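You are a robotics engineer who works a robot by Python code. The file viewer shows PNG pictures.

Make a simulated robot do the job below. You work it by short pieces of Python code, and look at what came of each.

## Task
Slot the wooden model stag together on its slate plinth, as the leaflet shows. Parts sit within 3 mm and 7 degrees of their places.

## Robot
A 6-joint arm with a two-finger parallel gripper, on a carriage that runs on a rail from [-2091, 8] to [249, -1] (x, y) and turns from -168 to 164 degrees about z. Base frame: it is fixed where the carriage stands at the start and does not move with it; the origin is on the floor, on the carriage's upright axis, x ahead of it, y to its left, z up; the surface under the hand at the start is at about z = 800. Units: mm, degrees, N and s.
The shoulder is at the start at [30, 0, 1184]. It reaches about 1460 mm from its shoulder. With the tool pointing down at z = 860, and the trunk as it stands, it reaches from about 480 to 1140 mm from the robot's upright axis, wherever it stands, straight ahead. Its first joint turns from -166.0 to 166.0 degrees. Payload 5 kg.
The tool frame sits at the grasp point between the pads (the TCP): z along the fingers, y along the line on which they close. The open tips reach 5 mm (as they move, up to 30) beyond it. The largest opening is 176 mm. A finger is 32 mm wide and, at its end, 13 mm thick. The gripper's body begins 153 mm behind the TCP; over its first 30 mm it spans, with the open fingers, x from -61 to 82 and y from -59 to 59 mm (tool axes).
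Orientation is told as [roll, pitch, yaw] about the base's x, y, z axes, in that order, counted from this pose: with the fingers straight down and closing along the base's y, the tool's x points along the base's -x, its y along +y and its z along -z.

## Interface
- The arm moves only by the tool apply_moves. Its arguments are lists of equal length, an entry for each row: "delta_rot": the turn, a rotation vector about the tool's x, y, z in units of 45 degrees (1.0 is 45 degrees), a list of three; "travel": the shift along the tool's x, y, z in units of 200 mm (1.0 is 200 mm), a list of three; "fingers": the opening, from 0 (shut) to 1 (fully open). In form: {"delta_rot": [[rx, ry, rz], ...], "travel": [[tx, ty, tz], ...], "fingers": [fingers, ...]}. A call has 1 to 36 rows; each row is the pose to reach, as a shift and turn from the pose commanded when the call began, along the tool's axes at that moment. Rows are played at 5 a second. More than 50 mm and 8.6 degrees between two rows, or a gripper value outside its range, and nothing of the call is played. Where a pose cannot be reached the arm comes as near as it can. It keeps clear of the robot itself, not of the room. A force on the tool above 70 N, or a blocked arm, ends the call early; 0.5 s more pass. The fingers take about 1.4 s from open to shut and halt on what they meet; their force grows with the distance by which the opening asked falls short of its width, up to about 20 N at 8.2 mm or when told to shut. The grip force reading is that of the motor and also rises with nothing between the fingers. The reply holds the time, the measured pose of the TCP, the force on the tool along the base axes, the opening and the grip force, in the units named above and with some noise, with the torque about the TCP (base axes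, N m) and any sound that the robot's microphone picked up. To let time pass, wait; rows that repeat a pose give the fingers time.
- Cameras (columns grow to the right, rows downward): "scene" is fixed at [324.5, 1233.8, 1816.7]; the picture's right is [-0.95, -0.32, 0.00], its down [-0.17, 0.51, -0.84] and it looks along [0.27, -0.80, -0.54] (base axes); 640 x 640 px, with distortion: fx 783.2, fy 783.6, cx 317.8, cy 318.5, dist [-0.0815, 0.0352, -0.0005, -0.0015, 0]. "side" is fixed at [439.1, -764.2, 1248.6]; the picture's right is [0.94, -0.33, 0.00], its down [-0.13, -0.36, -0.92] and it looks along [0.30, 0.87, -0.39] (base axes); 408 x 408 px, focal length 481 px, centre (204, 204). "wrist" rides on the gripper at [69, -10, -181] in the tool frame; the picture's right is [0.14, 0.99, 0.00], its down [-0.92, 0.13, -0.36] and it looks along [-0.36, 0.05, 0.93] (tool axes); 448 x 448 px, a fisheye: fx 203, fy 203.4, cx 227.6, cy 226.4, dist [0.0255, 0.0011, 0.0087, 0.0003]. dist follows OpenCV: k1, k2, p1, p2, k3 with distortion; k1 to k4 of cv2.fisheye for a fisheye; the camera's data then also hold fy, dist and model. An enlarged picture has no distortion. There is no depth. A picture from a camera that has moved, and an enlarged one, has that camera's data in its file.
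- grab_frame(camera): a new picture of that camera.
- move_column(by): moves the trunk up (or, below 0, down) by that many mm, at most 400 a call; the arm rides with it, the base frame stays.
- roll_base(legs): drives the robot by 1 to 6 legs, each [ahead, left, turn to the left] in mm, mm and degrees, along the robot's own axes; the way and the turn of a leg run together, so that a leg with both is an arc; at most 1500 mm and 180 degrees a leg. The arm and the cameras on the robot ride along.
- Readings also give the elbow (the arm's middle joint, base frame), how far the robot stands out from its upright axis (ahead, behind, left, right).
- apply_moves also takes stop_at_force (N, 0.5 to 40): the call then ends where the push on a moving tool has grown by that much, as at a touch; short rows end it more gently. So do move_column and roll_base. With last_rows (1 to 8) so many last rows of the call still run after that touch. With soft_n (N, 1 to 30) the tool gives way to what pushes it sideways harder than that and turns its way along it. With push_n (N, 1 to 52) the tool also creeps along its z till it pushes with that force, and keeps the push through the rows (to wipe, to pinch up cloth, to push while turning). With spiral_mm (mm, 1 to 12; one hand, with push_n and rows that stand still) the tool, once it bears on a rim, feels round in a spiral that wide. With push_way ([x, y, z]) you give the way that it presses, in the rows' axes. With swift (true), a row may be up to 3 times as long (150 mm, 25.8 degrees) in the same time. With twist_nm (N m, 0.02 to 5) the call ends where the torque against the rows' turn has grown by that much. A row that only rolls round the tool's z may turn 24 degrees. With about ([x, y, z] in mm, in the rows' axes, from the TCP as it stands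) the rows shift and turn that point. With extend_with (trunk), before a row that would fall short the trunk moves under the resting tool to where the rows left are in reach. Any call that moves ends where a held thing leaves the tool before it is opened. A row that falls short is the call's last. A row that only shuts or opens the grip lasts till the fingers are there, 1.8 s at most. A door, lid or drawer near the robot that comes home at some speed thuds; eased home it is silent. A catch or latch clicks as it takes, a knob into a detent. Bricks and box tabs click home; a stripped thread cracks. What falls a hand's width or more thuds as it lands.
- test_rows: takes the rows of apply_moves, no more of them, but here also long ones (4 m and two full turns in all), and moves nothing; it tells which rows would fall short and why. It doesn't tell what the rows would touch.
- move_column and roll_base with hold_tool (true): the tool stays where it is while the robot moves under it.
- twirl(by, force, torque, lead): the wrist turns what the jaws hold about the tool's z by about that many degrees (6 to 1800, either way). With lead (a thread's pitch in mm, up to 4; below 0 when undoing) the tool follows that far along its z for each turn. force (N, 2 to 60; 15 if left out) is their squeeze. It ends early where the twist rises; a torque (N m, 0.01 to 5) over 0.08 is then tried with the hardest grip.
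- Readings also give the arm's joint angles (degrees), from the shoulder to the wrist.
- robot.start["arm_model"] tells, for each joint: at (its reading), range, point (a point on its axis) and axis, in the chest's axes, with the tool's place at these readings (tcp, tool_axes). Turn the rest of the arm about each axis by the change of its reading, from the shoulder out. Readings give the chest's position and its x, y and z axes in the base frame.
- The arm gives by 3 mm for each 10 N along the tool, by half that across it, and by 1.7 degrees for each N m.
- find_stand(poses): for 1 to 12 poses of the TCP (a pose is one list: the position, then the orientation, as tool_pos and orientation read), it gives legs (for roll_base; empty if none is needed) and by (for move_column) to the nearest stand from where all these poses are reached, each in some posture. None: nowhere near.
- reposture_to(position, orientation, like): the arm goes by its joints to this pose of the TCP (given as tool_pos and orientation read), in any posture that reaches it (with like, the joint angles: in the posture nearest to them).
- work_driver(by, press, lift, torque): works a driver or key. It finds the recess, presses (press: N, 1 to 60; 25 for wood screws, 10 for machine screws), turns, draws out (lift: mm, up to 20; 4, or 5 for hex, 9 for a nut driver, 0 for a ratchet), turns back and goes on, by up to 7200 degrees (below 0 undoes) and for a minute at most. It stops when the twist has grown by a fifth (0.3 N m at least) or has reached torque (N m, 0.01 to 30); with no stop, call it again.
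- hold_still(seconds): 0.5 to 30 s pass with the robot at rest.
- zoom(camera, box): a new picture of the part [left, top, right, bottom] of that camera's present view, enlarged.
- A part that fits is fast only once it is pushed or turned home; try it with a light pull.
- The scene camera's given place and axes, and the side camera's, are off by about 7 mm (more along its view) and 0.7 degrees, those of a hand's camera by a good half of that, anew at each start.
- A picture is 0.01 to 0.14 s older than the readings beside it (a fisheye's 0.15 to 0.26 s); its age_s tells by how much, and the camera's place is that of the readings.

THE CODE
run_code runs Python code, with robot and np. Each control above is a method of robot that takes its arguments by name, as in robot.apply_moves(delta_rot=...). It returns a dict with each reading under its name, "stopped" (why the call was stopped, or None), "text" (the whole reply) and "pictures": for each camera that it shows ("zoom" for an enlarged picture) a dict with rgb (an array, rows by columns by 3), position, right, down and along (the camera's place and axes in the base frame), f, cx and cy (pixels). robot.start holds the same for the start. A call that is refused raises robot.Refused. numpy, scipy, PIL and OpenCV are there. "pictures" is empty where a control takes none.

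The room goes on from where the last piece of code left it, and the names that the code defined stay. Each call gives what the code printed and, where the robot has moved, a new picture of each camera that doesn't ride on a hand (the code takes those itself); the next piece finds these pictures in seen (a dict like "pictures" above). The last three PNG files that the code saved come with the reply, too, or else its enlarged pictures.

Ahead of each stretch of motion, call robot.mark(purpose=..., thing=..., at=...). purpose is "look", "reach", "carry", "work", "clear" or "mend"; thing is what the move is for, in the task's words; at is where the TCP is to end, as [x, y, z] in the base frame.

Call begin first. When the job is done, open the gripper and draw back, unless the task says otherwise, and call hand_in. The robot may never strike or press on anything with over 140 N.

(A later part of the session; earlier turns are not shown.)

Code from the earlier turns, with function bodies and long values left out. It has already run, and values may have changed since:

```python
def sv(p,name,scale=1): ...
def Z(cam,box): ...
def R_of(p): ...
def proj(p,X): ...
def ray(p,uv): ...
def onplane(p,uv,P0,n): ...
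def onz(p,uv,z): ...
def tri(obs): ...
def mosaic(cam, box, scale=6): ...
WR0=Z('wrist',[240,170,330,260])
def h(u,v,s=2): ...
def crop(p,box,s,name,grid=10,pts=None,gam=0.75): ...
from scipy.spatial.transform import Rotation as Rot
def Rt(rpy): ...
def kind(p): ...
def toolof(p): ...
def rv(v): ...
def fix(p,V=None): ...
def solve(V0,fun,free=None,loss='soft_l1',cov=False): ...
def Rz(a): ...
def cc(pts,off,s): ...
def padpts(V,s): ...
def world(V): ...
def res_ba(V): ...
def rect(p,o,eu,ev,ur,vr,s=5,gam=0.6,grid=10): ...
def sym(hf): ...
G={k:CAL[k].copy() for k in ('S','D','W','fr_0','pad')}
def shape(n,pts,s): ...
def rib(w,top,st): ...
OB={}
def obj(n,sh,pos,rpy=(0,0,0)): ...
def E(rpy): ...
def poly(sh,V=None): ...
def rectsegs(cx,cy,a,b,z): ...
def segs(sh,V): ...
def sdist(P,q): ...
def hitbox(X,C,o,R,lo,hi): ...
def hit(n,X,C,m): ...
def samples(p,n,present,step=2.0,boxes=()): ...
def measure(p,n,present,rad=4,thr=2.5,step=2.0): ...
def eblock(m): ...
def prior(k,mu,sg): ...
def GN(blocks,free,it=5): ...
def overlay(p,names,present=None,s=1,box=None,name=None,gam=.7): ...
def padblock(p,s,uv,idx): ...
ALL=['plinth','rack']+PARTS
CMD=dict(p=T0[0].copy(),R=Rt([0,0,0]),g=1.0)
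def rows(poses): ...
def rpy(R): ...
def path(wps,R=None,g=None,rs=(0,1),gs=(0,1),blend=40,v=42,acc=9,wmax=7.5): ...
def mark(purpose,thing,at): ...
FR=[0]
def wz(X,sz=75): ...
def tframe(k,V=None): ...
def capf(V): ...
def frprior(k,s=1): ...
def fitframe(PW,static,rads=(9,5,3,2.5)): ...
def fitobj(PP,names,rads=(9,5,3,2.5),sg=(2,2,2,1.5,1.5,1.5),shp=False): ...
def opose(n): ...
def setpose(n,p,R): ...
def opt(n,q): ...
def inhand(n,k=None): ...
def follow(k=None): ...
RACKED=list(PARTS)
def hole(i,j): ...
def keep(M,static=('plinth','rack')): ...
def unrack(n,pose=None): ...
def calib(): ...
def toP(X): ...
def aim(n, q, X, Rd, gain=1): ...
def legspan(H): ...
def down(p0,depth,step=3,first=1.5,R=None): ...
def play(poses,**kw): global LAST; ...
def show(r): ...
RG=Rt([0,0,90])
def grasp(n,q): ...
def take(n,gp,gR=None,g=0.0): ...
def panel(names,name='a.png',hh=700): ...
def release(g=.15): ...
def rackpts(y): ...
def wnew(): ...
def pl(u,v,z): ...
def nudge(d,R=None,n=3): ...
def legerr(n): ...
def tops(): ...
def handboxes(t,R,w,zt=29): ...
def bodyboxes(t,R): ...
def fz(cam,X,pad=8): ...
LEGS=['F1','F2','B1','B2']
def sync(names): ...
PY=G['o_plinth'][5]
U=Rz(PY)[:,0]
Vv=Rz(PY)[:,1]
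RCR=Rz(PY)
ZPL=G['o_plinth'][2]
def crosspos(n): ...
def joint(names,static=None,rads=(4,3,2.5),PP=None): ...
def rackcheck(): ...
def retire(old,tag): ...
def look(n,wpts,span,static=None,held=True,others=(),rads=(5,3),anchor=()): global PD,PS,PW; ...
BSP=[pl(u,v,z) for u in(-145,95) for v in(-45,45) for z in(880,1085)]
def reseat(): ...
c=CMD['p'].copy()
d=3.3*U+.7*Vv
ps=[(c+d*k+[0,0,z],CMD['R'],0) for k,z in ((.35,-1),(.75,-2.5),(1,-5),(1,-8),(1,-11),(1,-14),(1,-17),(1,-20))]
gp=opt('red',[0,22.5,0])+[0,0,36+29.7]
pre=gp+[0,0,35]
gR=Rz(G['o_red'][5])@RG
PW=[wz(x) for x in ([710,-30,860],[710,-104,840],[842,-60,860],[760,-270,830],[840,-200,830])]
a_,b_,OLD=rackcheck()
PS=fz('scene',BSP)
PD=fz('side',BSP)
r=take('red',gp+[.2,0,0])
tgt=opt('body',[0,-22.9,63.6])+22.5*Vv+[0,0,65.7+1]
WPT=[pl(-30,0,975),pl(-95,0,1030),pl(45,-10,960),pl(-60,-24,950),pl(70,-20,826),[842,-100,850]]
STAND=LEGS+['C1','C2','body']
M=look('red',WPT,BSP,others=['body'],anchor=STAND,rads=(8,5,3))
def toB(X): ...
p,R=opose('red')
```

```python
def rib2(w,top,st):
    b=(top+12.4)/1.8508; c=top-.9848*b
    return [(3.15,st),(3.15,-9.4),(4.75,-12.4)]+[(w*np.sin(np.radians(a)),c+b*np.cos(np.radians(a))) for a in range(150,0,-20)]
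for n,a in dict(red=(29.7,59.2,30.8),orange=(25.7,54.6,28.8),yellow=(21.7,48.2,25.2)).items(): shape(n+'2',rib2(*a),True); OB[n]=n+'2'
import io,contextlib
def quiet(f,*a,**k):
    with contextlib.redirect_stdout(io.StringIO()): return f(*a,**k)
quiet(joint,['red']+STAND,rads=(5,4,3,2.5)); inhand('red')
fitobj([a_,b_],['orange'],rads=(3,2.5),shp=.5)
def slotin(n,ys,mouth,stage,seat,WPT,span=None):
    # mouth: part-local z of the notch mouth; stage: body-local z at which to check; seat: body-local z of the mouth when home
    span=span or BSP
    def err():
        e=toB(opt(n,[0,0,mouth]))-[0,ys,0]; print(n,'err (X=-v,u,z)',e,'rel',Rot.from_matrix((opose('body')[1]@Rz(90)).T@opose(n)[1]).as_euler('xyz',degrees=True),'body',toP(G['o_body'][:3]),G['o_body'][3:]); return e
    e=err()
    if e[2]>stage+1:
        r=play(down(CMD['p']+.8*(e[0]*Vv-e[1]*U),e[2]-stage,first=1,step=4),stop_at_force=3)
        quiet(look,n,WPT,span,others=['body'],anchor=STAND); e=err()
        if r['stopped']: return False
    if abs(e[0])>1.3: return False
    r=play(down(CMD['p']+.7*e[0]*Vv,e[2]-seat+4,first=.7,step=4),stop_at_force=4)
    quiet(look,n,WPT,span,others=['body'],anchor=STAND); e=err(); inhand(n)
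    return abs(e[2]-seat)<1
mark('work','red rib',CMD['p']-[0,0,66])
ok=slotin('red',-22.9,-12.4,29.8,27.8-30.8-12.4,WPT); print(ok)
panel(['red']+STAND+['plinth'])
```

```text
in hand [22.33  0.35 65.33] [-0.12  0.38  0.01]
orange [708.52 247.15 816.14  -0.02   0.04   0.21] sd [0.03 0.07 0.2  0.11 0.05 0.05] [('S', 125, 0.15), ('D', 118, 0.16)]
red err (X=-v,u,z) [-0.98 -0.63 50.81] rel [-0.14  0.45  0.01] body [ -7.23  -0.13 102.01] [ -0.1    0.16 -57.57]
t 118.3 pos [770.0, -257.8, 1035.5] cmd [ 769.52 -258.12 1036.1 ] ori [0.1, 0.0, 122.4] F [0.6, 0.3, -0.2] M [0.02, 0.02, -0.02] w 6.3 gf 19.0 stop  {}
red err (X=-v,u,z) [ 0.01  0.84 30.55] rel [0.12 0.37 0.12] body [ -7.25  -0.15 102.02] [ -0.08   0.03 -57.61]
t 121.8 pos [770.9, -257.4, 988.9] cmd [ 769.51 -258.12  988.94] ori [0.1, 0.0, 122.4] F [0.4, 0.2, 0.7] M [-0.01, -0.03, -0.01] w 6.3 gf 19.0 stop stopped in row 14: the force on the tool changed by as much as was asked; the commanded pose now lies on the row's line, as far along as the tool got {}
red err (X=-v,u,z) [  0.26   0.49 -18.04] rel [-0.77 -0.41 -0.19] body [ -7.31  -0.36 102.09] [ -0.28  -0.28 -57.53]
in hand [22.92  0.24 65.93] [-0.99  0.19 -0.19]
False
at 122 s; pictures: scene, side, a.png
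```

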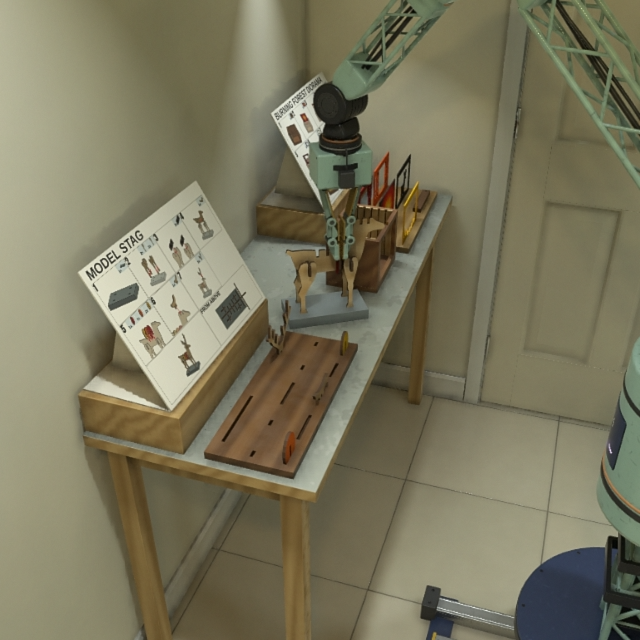

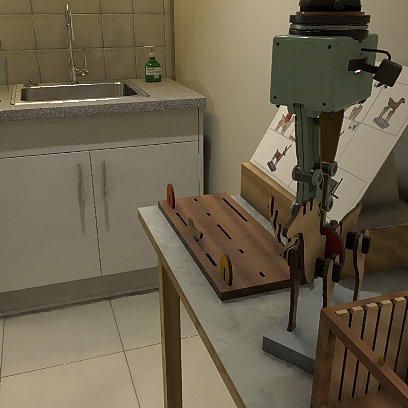

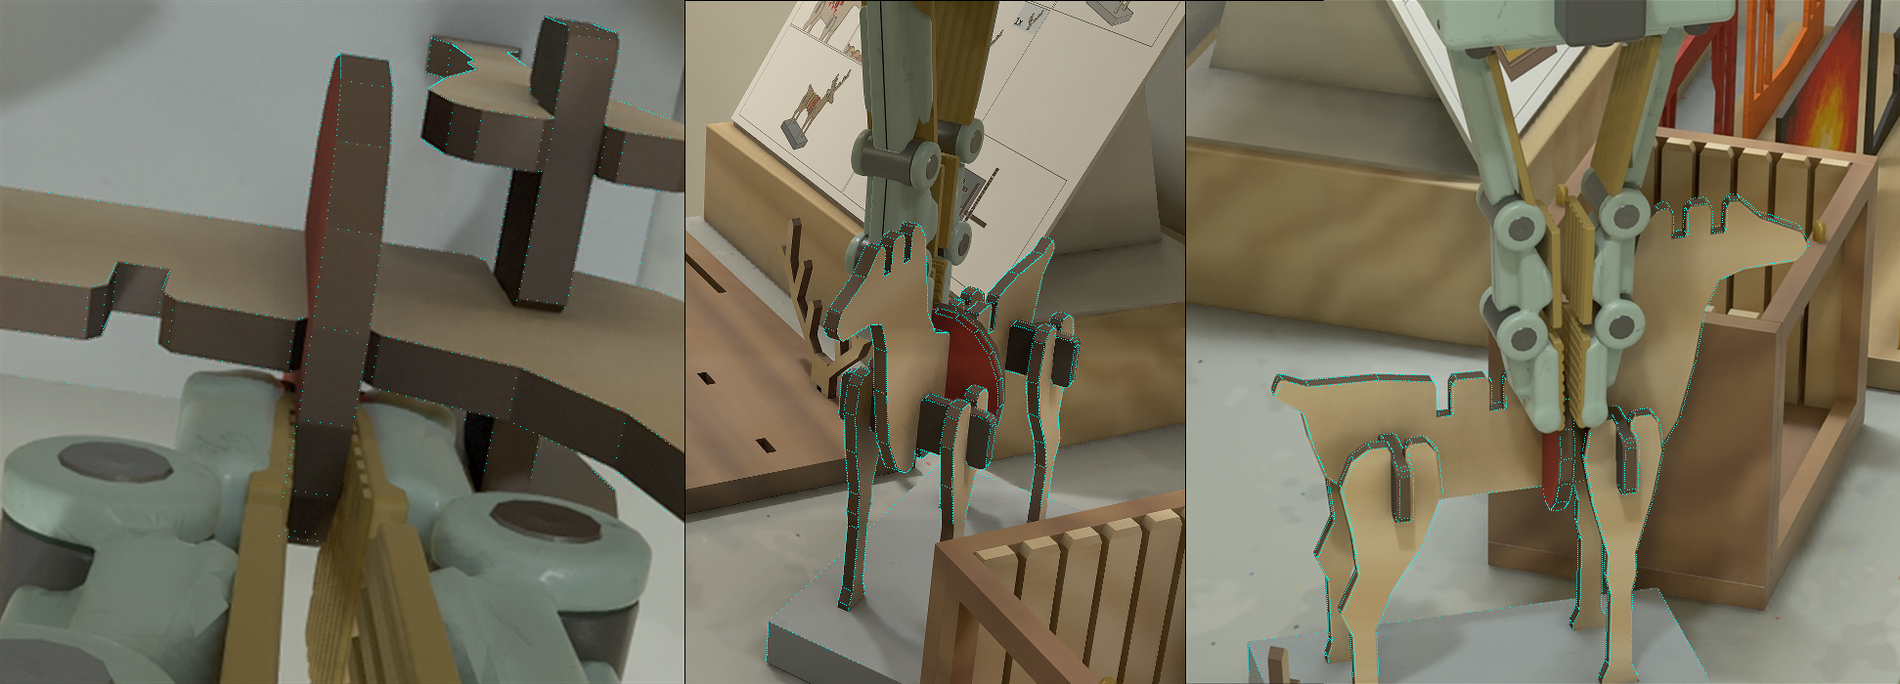

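```python
YS=dict(red=-22.9,orange=0,yellow=22.9,ears=-77.75,antler=-94.75)
def seatpose(n):
    st=G['sh_'+OB[n]][0][1]; fl=27.8 if n in('red','orange','yellow') else 98.5
    setpose(n,opt('body',[0,YS[n],fl-st]),opose('body')[1]@Rz(90))
def score(PP,names,rad=3):
    s=0
    for p in PP:
        for n in names:
            m=measure(p,n,ALL,rad)
            if m: s+=np.exp(-.5*eblock(m)[1](G)**2/.6**2).sum()
    return s
def findbody(placed=()):
    best=None
    for du,dv in ((0,0),(1.5,0),(-1.5,0),(0,1.5),(0,-1.5),(3.5,0),(-3.5,0)):
        G['o_body']=np.r_[pl(-7.25+du,dv,ZPL+102.05),0,-dv*.45,PY-90]
        quiet(fitobj,[PS,PD],['body'],rads=(5,3,2.5)); s=score([PS,PD],['body'])
        if best is None or s>best[0]: best=(s,G['o_body'].copy())
    G['o_body']=best[1]; reseat()
    for n in ('B1','B2'): G['o_'+n][3]+=.45
    for n in placed: seatpose(n)
    print('body',toP(G['o_body'][:3]),G['o_body'][3:],'score',round(best[0]))
def rel(n): print(n,'notch top in body',toB(opt(n,[0,0,G['sh_'+OB[n]][0][1]])),'rel',Rot.from_matrix((opose('body')[1]@Rz(90)).T@opose(n)[1]).as_euler('xyz',degrees=True))
findbody(['red']); quiet(fitframe,PW,['plinth','body','antler','F2','B1'])
M=joint(['red']+STAND); rel('red'); inhand('red'); panel(['red']+STAND+['plinth'])
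```

```text
body [ -6.06  -0.32 102.03] [ -0.08  -0.35 -57.72] score 538
tool [ 769.81 -256.7   988.01] [  0.09   0.05 122.41]
red [-28.98  -0.4   98.74] [-0.65  0.36 32.57] [('S', 60, 0.5), ('D', 65, 0.29), ('W', 96, 0.25), ('W', 80, 0.22)]
F1 [-55.48  24.07  -5.13] [ -0.43   0.04 -57.7 ] [('S', 126, 0.23), ('D', 169, 0.18), ('W', 4, 0.09)]
F2 [-55.5  -23.81  -5.13] [ -0.41   0.   -57.66] [('S', 57, 0.25), ('D', 102, 0.16), ('W', 127, 0.21), ('W', 142, 0.19)]
B1 [ 56.39 -23.97  -5.49] [ -0.17  -0.01 -57.72] [('S', 33, 0.27), ('D', 178, 0.15), ('W', 140, 0.26), ('W', 140, 0.27)]
B2 [56.53 23.97 -5.43] [ -0.14   0.02 -57.68] [('S', 115, 0.17), ('D', 26, 0.26), ('W', 93, 0.18), ('W', 6, 0.37), ('W', 53, 0.21)]
C1 [ 42.74  -0.2  106.46] [ 0.03 -0.08 32.34] [('S', 51, 0.22), ('D', 54, 0.21), ('W', 66, 0.29), ('W', 51, 0.28), ('W', 29, 0.29)]
C2 [-54.88  -0.12 106.52] [-0.07  0.54 32.39] [('S', 49, 0.21), ('D', 68, 0.36), ('W', 57, 0.3), ('W', 56, 0.2)]
body [ -6.05  -0.32 102.03] [ -0.08  -0.36 -57.71] [('S', 307, 0.22), ('D', 370, 0.25), ('W', 129, 0.27), ('W', 161, 0.3), ('W', 141, 0.23), ('W', 93, 0.3), ('W', 146, 0.24), ('W', 5, 0.54)]
plinth [0. 0. 0.] [-0.01 -0.01 32.42] [('W', 14, 0.22), ('W', 42, 1.24), ('W', 38, 0.58), ('W', 41, 1.23)]
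rack [153.33 298.62  -7.77] [0.01 0.04 0.27] [('W', 10, 0.13), ('W', 39, 0.11)]
antler [139.35 152.78  -7.55] [-0.02  0.04  0.28] [('W', 129, 0.17)]
red notch top in body [ -0.04 -22.77  27.48] rel [-0.29  0.28  0.29]
in hand [22.78  0.31 64.54] [-0.6   0.27  0.16]
at 122 s; pictures: a.png
```

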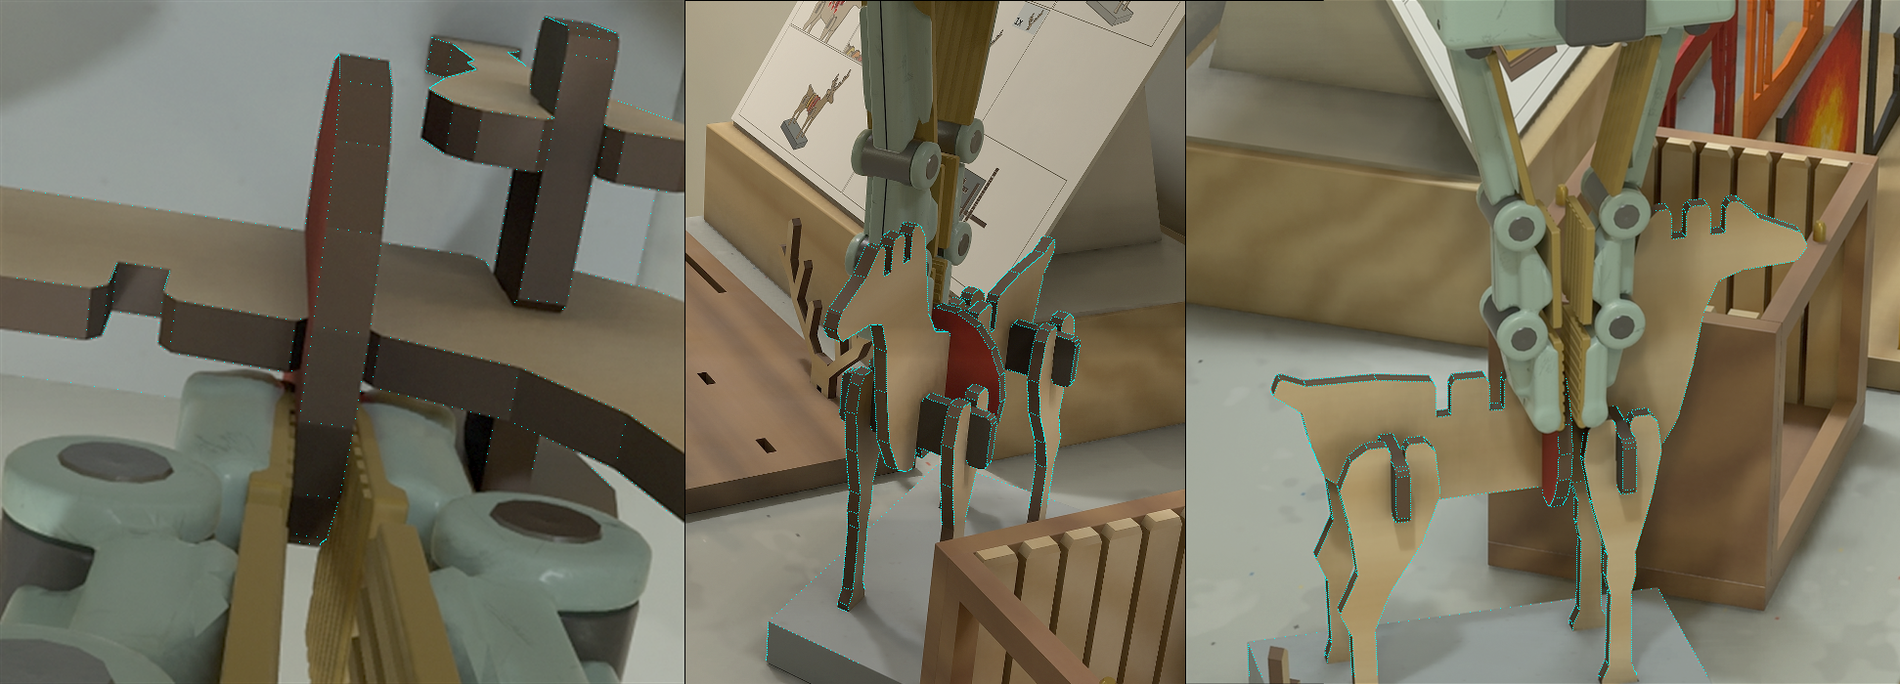

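```python
PLACED=['red']
mark('clear','red rib',CMD['p']+[0,0,60]); release(.085)
gp=opt('yellow',[0,22,0])+[0,0,30.8+29.7]; pre=gp+[0,0,30]; gR=Rz(G['o_rack'][5])@RG
mark('reach','yellow rib',gp)
play(path([CMD['p']+[0,0,55]+2*Vv,gp+[0,0,120],pre],gR,.14,rs=(.28,.88),gs=(.25,.6),blend=[26,45]))
wnew(); PW=[wz(x) for x in ([710,-104,850],[842,-80,860],[740,-270,830],[840,-200,830],[780,-110,818])]
quiet(fitobj,[fz('side',[[710,-130,810],[710,-80,870]])]+[WR0][:0],['yellow'],rads=(3,2.5),sg=(.05,.05,.5,.05,.05,.05))
M=fitframe(PW,['plinth','rack']+RACKED); print(pre)
PS=fz('scene',BSP); PD=fz('side',BSP); findbody(PLACED); quiet(fitobj,[PS,PD],['red'],rads=(3,2.5)); rel('red')
panel(STAND+['red','yellow'],hh=700)
```

```text
t 122.6 pos [770.9, -257.4, 988.9] cmd [ 769.51 -258.12  988.94] ori [0.1, 0.0, 122.2] F [0.9, -0.4, -0.2] M [-0.03, -0.03, 0.02] w 14.8 gf 0.0 stop  {'mean force': [-0.35, 0.13, -0.11]}
t 125.7 pos [710.7, -81.3, 908.8] cmd [710.16 -81.92 907.2 ] ori [0.0, 0.1, 90.4] F [-0.3, -0.3, -0.9] M [-0.02, -0.05, 0.0] w 23.5 gf 0.1 stop  {}
frame 38 tool [710.08 -82.36 908.58] [-0.03  0.09 90.43]
tool fit [710.48 -81.35 907.66] [ 0.02  0.11 90.5 ] sd [0.09 0.05 0.03 0.01 0.02 0.01] n 593 res 0.41
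[710.16 -81.92 907.2 ]
body [ -7.05  -0.31 102.02] [ -0.1    0.01 -57.73] score 356
red notch top in body [ -0.15 -22.32  27.1 ] rel [-0.41  0.61 -0.21]
at 126 s; pictures: scene, side, a.png
```

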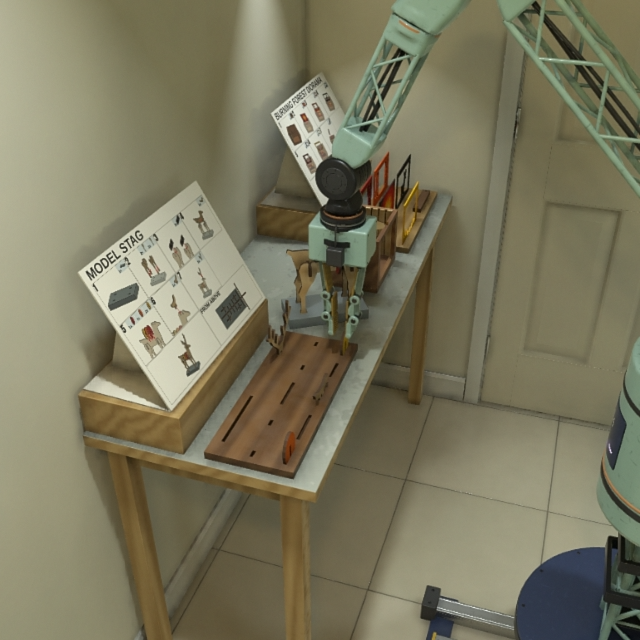

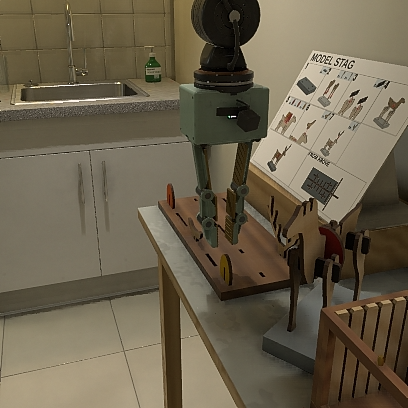

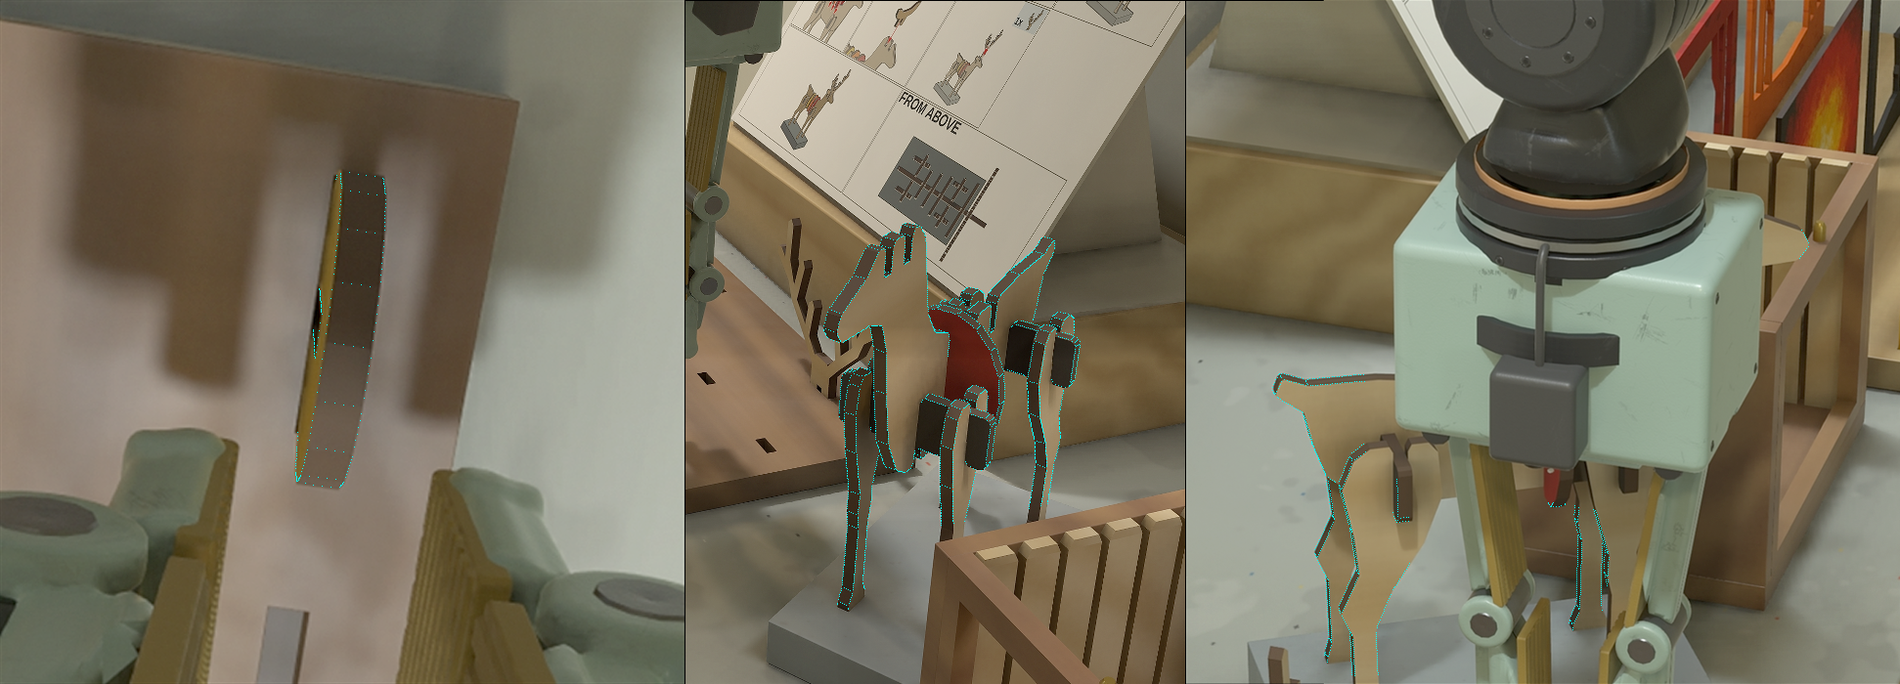

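```python
def look2(n,wpts,span=None,seated=False,rads=(6,4,3)):
    global PW,PS,PD
    span=span or BSP
    quiet(wnew); PW=[wz(x) for x in wpts]; PS=fz('scene',span); PD=fz('side',span)
    quiet(findbody,PLACED); quiet(fitobj,[PS,PD],LEGS+['C1','C2']+PLACED,rads=(3,2.5),sg=(.5,.5,.5,.5,.5,.5))
    quiet(fitframe,PW,['plinth','rack']+RACKED+STAND+PLACED)
    best=None
    for dz in (0,1.2,-1.2,None):
        if dz is None:
            if not seated: continue
            seatpose(n)
        else: follow(); G['o_'+n][2]+=dz
        quiet(fitobj,[PS,PD]+PW,[n],rads=rads); s=score([PS,PD]+PW,[n])
        if best is None or s>best[0]: best=(s,G['o_'+n].copy())
    G['o_'+n]=best[1]
    M=quiet(joint,[n]+STAND+PLACED,rads=(3,2.5)); inhand(n)
    print([(kind(m['p']),len(m['idx']),round(float(np.median(np.abs(eblock(m)[1](G)))),2)) for m in M if m['n']==n])
    return M
def err(n,mouth=-12.4):
    e=toB(opt(n,[0,0,mouth]))-[0,YS[n],0]; print(n,'mouth (X=-v,u,z)',e,'rel',Rot.from_matrix((opose('body')[1]@Rz(90)).T@opose(n)[1]).as_euler('xyz',degrees=True),'body',toP(G['o_body'][:3]),G['o_body'][3:]); return e
def slotin(n,mouth,floor,WPT,span=None,f=4):
    st=G['sh_'+OB[n]][0][1]; seat=floor-st+mouth; stage=floor+2
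    e=err(n,mouth)
    if e[2]>stage+1.5:
        r=play(down(CMD['p']+.7*(e[0]*Vv-e[1]*U),e[2]-stage,first=1,step=4),stop_at_force=3)
        look2(n,WPT,span); e=err(n,mouth)
        if r['stopped']: return False
    if abs(e[0])>1.3: return False
    r=play(down(CMD['p']+.7*e[0]*Vv,e[2]-seat+4,first=.7,step=4),stop_at_force=f)
    look2(n,WPT,span,seated=True); e=err(n,mouth); rel(n)
    return abs(e[2]-seat)<1
r=take('yellow',gp+[.2,0,0])
assert 4<r['gripper_width']<7
tgt=opt('body',[0,22.9,45+4+12.4])+22*Vv+[0,0,60.5+.7]
mark('carry','yellow rib',tgt-[0,0,59])
play(path([np.r_[CMD['p'][:2],1000],tgt+[-25,45,34],tgt+[0,0,27],tgt],RCR@RG,rs=(.2,.8),blend=[70,40,22],acc=7))
WPT=[pl(15,0,975),pl(-95,0,1030),pl(60,-10,960),pl(-50,-14,950),pl(70,-20,826),[842,-100,850]]
M=look2('yellow',WPT,rads=(8,5,3)); e=err('yellow')
panel(['yellow']+PLACED+STAND+['plinth'])
```

```text
t 127.6 pos [711.1, -83.2, 876.7] cmd [710.14 -82.33 876.88] ori [-0.1, 0.1, 90.4] F [0.3, 0.3, -0.6] M [0.02, 0.0, 0.01] w 6.0 gf 18.5 stop  {}
t 130.9 pos [808.4, -231.4, 1049.4] cmd [ 807.82 -233.53 1049.33] ori [0.0, -0.1, 122.3] F [0.4, -0.1, -0.1] M [0.01, 0.02, 0.04] w 6.0 gf 18.3 stop  {}
in hand [21.1  -0.09 59.84] [ 0.2  -0.17 -0.11]
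[('S', 77, 0.86), ('D', 148, 1.18), ('W', 92, 0.25), ('W', 74, 0.61), ('W', 71, 0.35)]
yellow mouth (X=-v,u,z) [-3.1   0.93 50.07] rel [ 0.37 -0.28  0.03] body [ -7.01  -0.29 102.01] [ -0.09   0.02 -57.73]
at 131 s; pictures: scene, side, a.png
```

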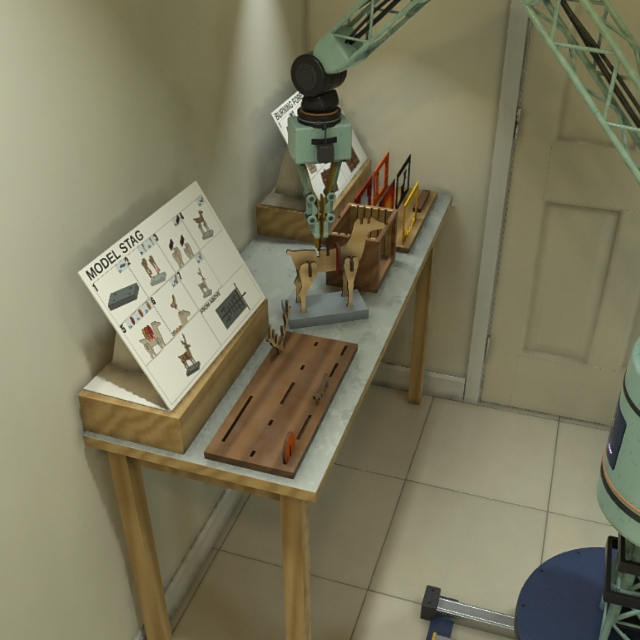

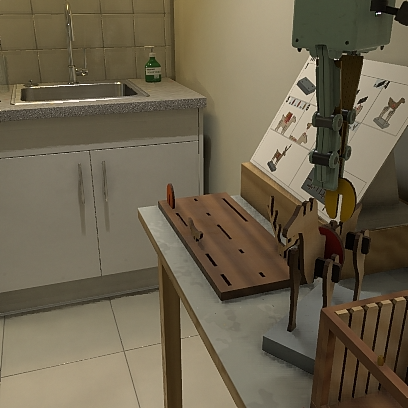

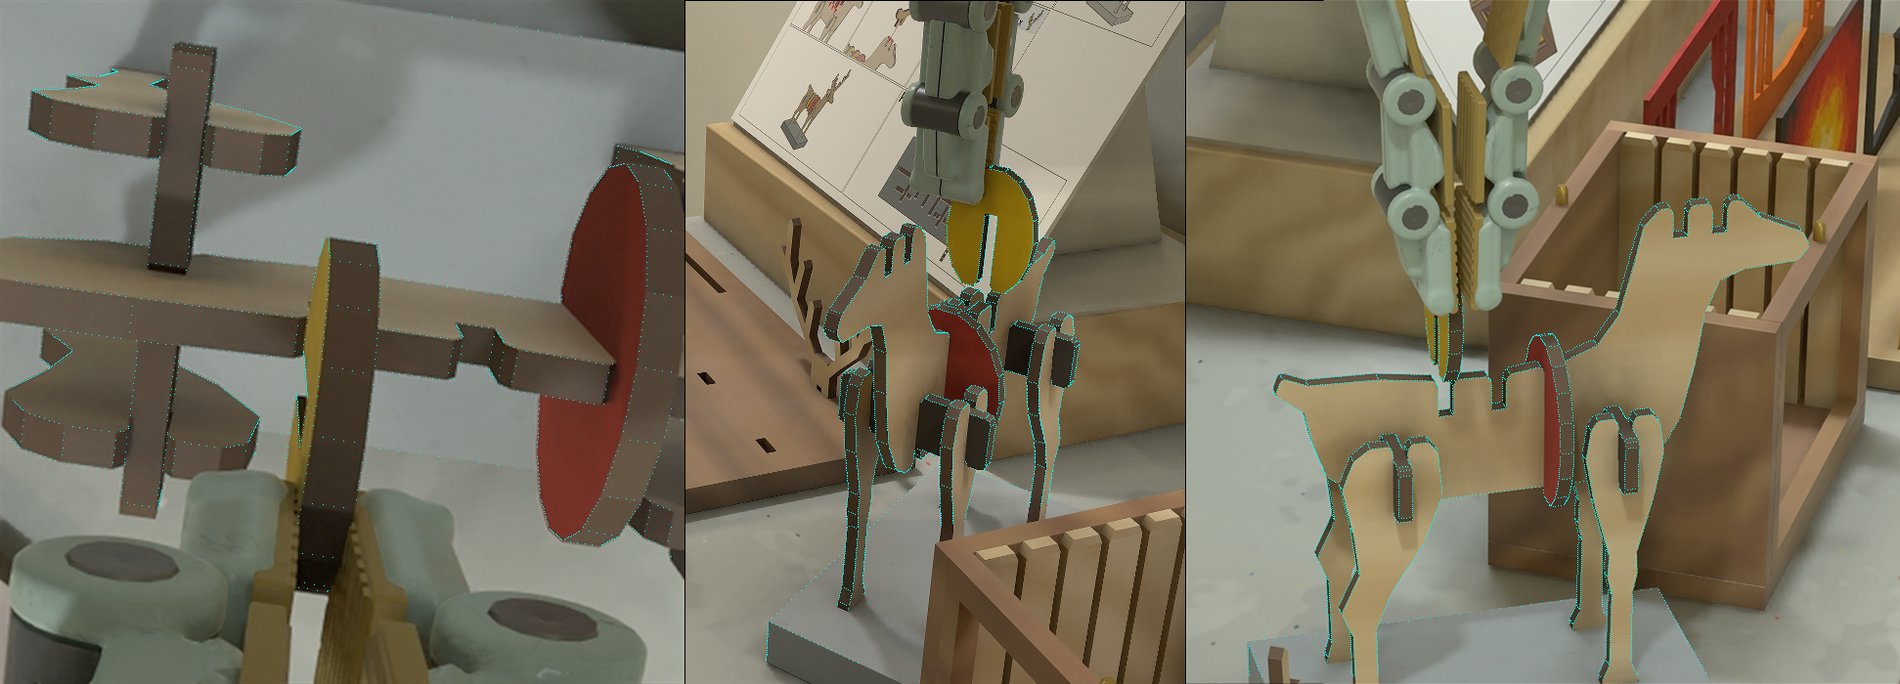

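```python
fitobj([PS,PD]+PW,['yellow'],rads=(4,3,3,2.5),shp=.6); inhand('yellow'); print(G['sh_yellow2'].round(1).tolist())
mark('work','yellow rib',CMD['p']-[0,0,60])
e=err('yellow')
r=play(down(CMD['p']+.95*(e[0]*Vv-e[1]*U),e[2]-30,first=1,step=4),stop_at_force=3)
look2('yellow',WPT)
if not r['stopped']: print(slotin('yellow',-12.4,27.6,WPT))
panel(['yellow']+PLACED+STAND+['plinth'])
```

```text
yellow [ 818.76 -249.02  989.1     0.08   -0.18   32.22] sd [0.01 0.02 0.19 0.05 0.02 0.04] [('S', 79, 0.68), ('D', 154, 0.29), ('W', 98, 0.24), ('W', 82, 0.66), ('W', 75, 0.38)]
in hand [21.08 -0.1  59.92] [-0.11 -0.17 -0.19]
[[3.2, 25.9], [3.2, -10.3], [5.0, -12.6], [10.9, -12.6], [16.9, -5.2], [20.5, 4.7], [21.9, 16.1], [20.6, 27.5], [16.9, 37.1], [11.1, 44.4], [3.9, 48.4]]
yellow mouth (X=-v,u,z) [-3.06  0.95 49.98] rel [ 0.06 -0.27 -0.05] body [ -7.01  -0.29 102.01] [ -0.09   0.02 -57.73]
t 132.4 pos [809.6, -234.9, 1029.0] cmd [ 808.61 -236.46 1029.35] ori [0.1, -0.2, 122.3] F [-0.3, -0.2, 0.3] M [0.01, 0.0, -0.02] w 6.0 gf 18.4 stop  {}
in hand [20.85  0.08 61.92] [-0.13 -0.1  -0.15]
[('S', 55, 0.3), ('D', 123, 0.55), ('W', 98, 0.57), ('W', 56, 0.67), ('W', 69, 0.92)]
yellow mouth (X=-v,u,z) [ 0.23  0.6  29.21] rel [-0.02 -0.17  0.28] body [ -7.02  -0.58 102.02] [ -0.08   0.12 -58.06]
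t 135.5 pos [809.9, -236.1, 989.5] cmd [ 808.53 -236.32  989.5 ] ori [0.0, -0.2, 122.3] F [-0.1, 0.2, 0.5] M [-0.04, 0.03, -0.03] w 6.0 gf 18.3 stop stopped in row 12: the force on the tool changed by as much as was asked; the commanded pose now lies on the row's line, as far along as the tool got {}
in hand [21.27  0.13 59.49] [-0.63  0.08 -0.09]
[('S', 49, 0.2), ('D', 63, 0.37), ('W', 77, 0.36), ('W', 42, 0.21)]
yellow mouth (X=-v,u,z) [  0.27  -0.02 -10.79] rel [-0.34 -0.    0.7 ] body [ -6.91  -1.48 102.01] [ -0.1   -0.09 -58.38]
yellow notch top in body [ 0.04 22.87 27.46] rel [-0.34 -0.    0.7 ]
True
at 136 s; pictures: scene, side, a.png
```

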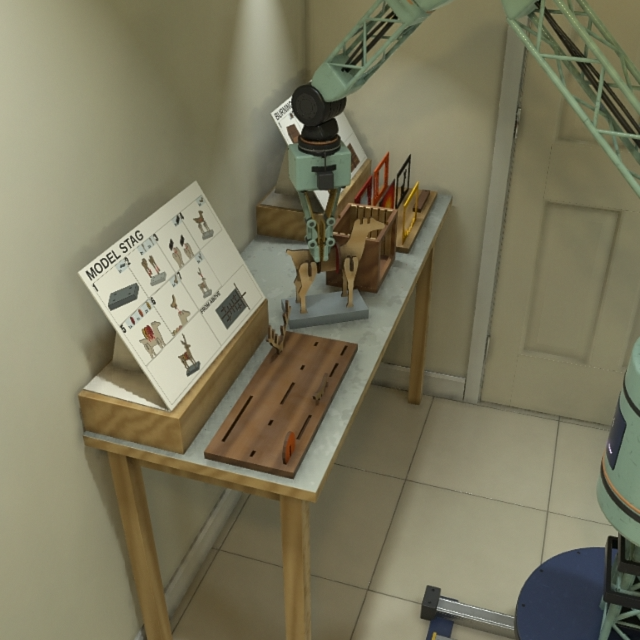

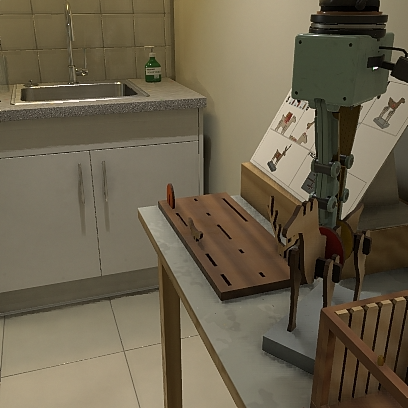

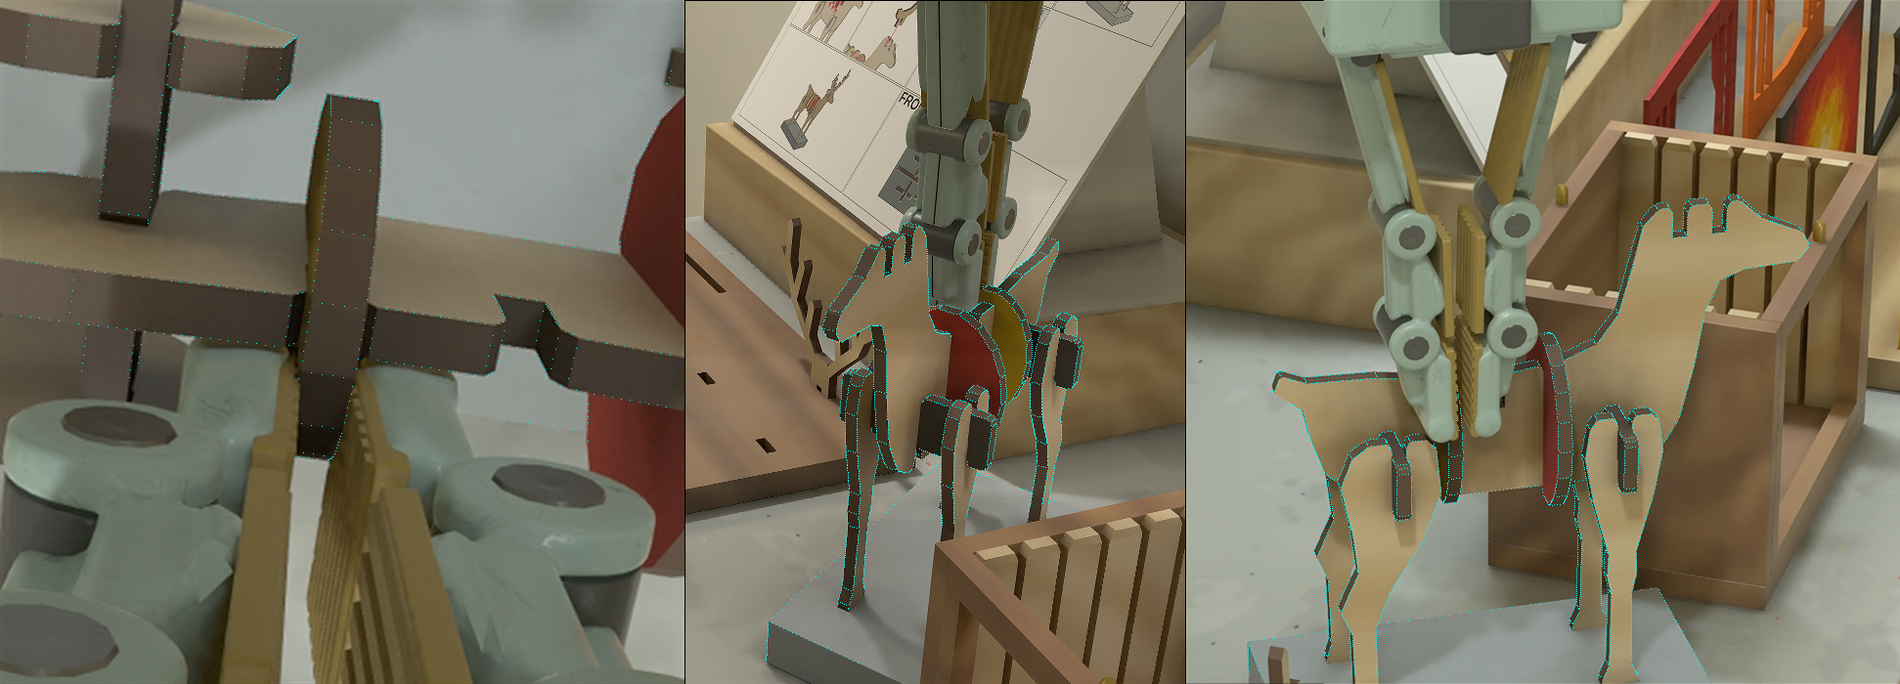

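```python
PLACED.append('yellow')
mark('clear','yellow rib',CMD['p']+[0,0,60])
c=CMD['p']+1.8*Vv; play([(c,CMD['R'],0),(c,CMD['R'],.085)])
print(G['sh_orange2'].round(1).tolist())
top=G['sh_orange2'][-1][1]; zt=top-8.3
gp=opt('orange',[0,0,0])+[0,0,zt+29.4]; pre=gp+[0,0,21]; gR=Rz(G['o_rack'][5])@RG
mark('reach','orange rib',gp)
play(path([CMD['p']+[0,0,55]+2*Vv,gp+[0,0,110],pre],gR,.14,rs=(.18,.8),gs=(.15,.5),blend=[26,55]))
wnew(); PW=[wz(x) for x in ([709,235,860],[710,62,840],[842,-56,860],[780,200,818],[840,260,818])]
M=fitframe(PW,['plinth','rack']+RACKED); print(pre)
PS=fz('scene',BSP); PD=fz('side',BSP); findbody(PLACED); quiet(fitobj,[PS,PD],PLACED,rads=(3,2.5)); rel('red'); rel('yellow')
panel(STAND+PLACED+['orange','rack'],hh=700)
```

```text
t 136.2 pos [807.6, -235.0, 988.7] cmd [ 807.56 -234.8   989.5 ] ori [0.0, -0.2, 122.3] F [0.3, 0.3, 0.9] M [0.0, 0.0, -0.01] w 14.9 gf 0.0 stop  {}
[[3.0, 28.8], [3.1, -9.4], [4.8, -12.4], [12.8, -12.4], [19.8, -4.4], [24.3, 6.7], [26.0, 19.1], [24.4, 31.4], [19.8, 42.1], [12.9, 50.2], [4.5, 54.5]]
t 140.5 pos [708.4, 247.4, 911.4] cmd [708.52 247.15 912.7 ] ori [0.1, -0.1, 90.2] F [-0.5, 0.0, 0.3] M [0.01, -0.08, 0.01] w 24.0 gf 0.2 stop  {}
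frame 42 tool [707.42 246.62 911.74] [ 0.21 -0.09 90.27]
tool fit [707.46 246.1  910.84] [ 0.23  0.02 90.29] sd [0.11 0.12 0.06 0.02 0.02 0.01] n 301 res 0.24
[708.52 247.15 912.7 ]
body [ -7.02  -0.53 102.03] [ -0.08  -0.02 -58.15] score 428
red notch top in body [ -0.04 -22.71  27.41] rel [-0.22  0.17  0.14]
yellow notch top in body [-0.25 23.51 27.25] rel [-0.24 -0.5   0.55]
at 140 s; pictures: scene, side, a.png
```

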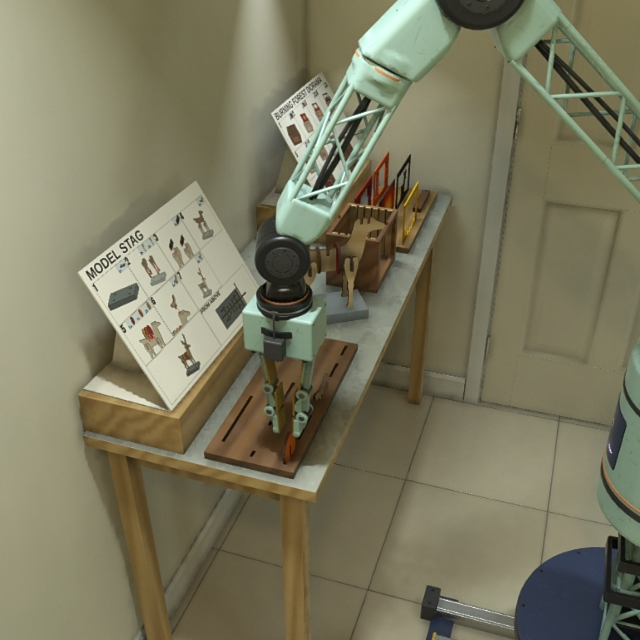

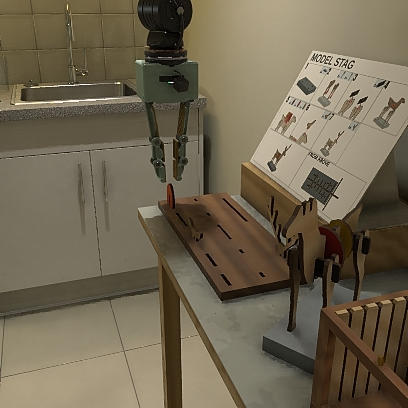

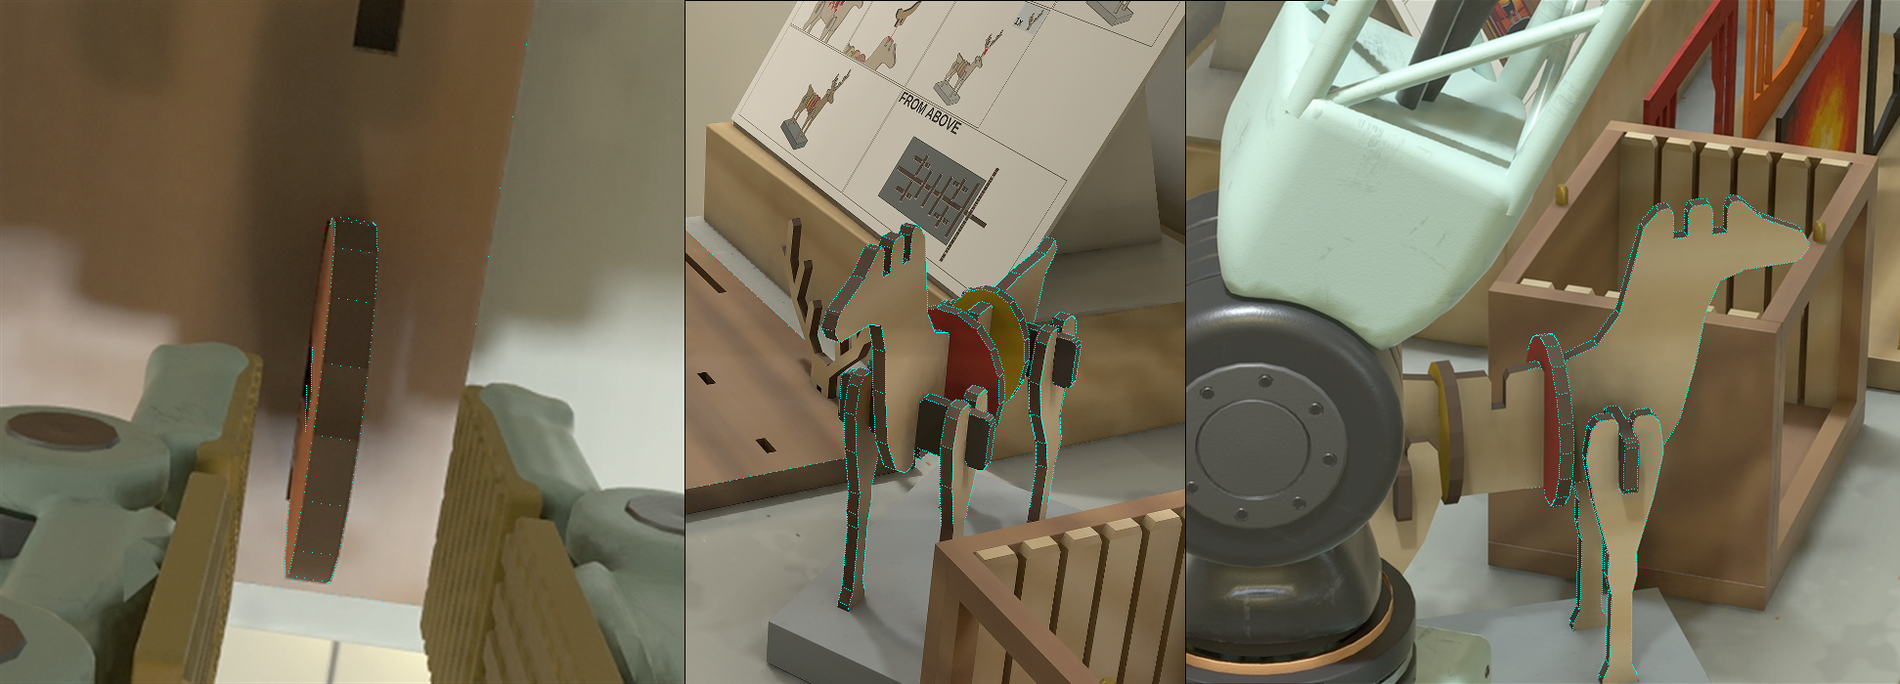

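```python
r=take('orange',gp+[.2,0,0.2])
wnew(); PW=[wz(x) for x in ([709,235,860],[710,62,840],[842,-56,860],[780,200,818],[840,260,818])]
sp=[[709,247,810],[709,247,920]]; PS=fz('scene',sp); PD=fz('side',sp)
quiet(fitframe,PW,['plinth','rack','orange']+RACKED); joint(['orange']); inhand('orange')
t,R=tframe(FR[0])
sv(np.hstack([rect(PD,t+R@[16,0,0],-R[:,1],-R[:,2],(-40,40),(-50,30),8,.5),rect(PS,t+R@[-16,0,0],-R[:,1],-R[:,2],(-40,40),(-50,30),8,.5)]),'a.png')
```

```text
t 142.1 pos [710.7, 247.2, 890.9] cmd [709.46 247.88 893.21] ori [0.1, -0.1, 90.2] F [-1.0, 0.0, 0.4] M [0.0, 0.02, -0.04] w 6.0 gf 18.4 stop  {}
frame 43 tool [709.73 247.35 891.46] [ 0.11 -0.04 90.36]
tool [709.56 247.11 890.76] [ 0.08 -0.08 90.33]
orange [189.78 480.56  -8.51] [0.02 1.1  0.17] [('S', 81, 0.16), ('D', 91, 0.23), ('W', 59, 0.27)]
rack [153.33 298.62  -7.77] [0.01 0.04 0.27] [('W', 4, 0.92), ('W', 11, 0.17), ('W', 26, 0.11), ('W', 25, 0.09)]
ears [ 91.66 324.36  -7.74] [0.01 0.13 0.26] [('W', 49, 0.23)]
in hand [ 0.13  0.89 74.58] [-0.06  1.02 -0.16]
at 142 s; pictures: scene, side, a.png
```

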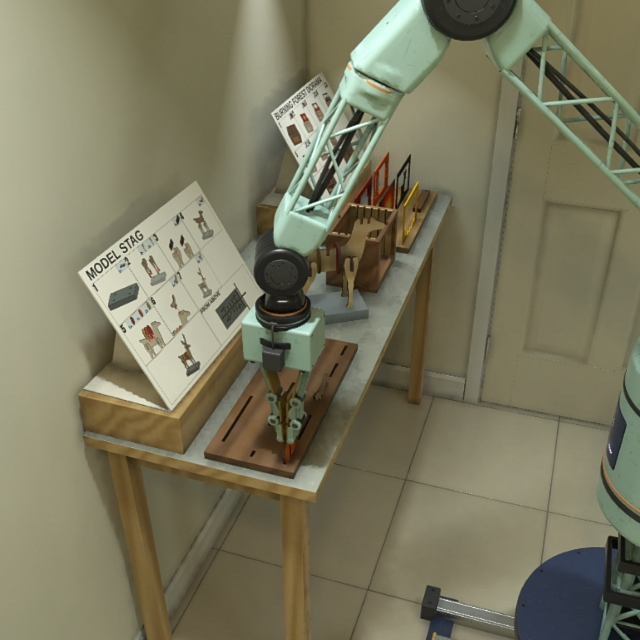

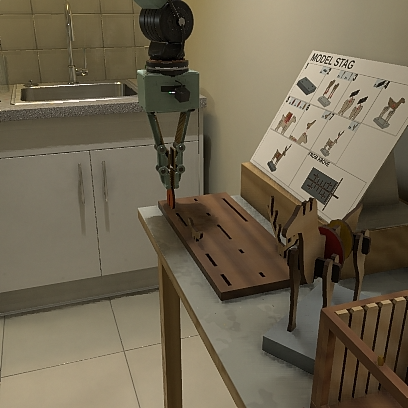

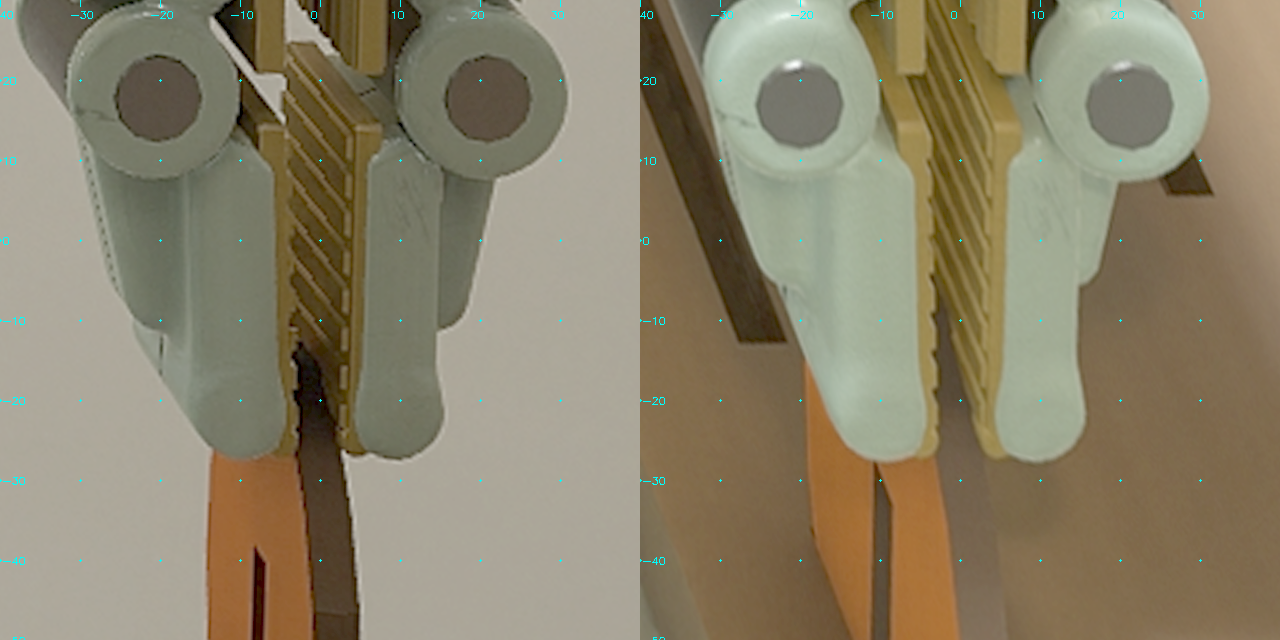

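```python
tgt=opt('body',[0,0,44.3+4+12.4])+[0,0,74.6+1]
mark('carry','orange rib',tgt-[0,0,62])
play(path([np.r_[CMD['p'][:2]-[.8,0],975],[745,-60,1095],tgt+[0,0,34],tgt],RCR@RG,rs=(.2,.8),blend=[55,60,25],acc=7))
WPT=[pl(-7,-8,985),pl(-95,0,1030),pl(60,-10,960),pl(-50,-14,950),pl(70,-20,826),[842,-100,850]]
M=look2('orange',WPT,rads=(8,5,3)); fitobj([PS,PD]+PW,['orange'],rads=(4,3,3,2.5),shp=.6); inhand('orange'); e=err('orange'); print(G['sh_orange2'].round(1).tolist())
panel(['orange']+PLACED+STAND+['plinth'])
```

```text
t 146.7 pos [801.6, -264.8, 1062.3] cmd [ 800.36 -264.48 1063.08] ori [0.2, 0.2, 122.2] F [0.1, -0.1, 1.0] M [0.01, 0.01, 0.0] w 6.0 gf 18.4 stop  {}
in hand [ 0.4  -0.05 75.32] [-0.16 -0.05 -0.05]
[('S', 134, 0.28), ('D', 129, 0.95), ('W', 71, 0.71), ('W', 64, 0.59), ('W', 6, 0.98)]
orange [ 800.56 -265.2   986.45   -0.32    0.11   32.25] sd [0.01 0.02 0.19 0.06 0.03 0.04] [('S', 133, 0.31), ('D', 128, 0.26), ('W', 72, 0.64), ('W', 66, 0.59), ('W', 6, 0.96)]
in hand [ 0.44 -0.06 75.47] [-0.2  -0.06 -0.04]
orange mouth (X=-v,u,z) [ 0.79 -0.21 47.27] rel [-0.31  0.03  0.39] body [ -7.03  -0.51 102.03] [ -0.09  -0.01 -58.14]
[[3.2, 29.0], [3.2, -10.0], [4.9, -12.0], [12.9, -12.1], [19.9, -4.0], [24.3, 6.6], [26.0, 18.9], [24.4, 31.3], [20.0, 42.2], [13.0, 49.8], [4.9, 54.6]]
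at 147 s; pictures: scene, side, a.png
```

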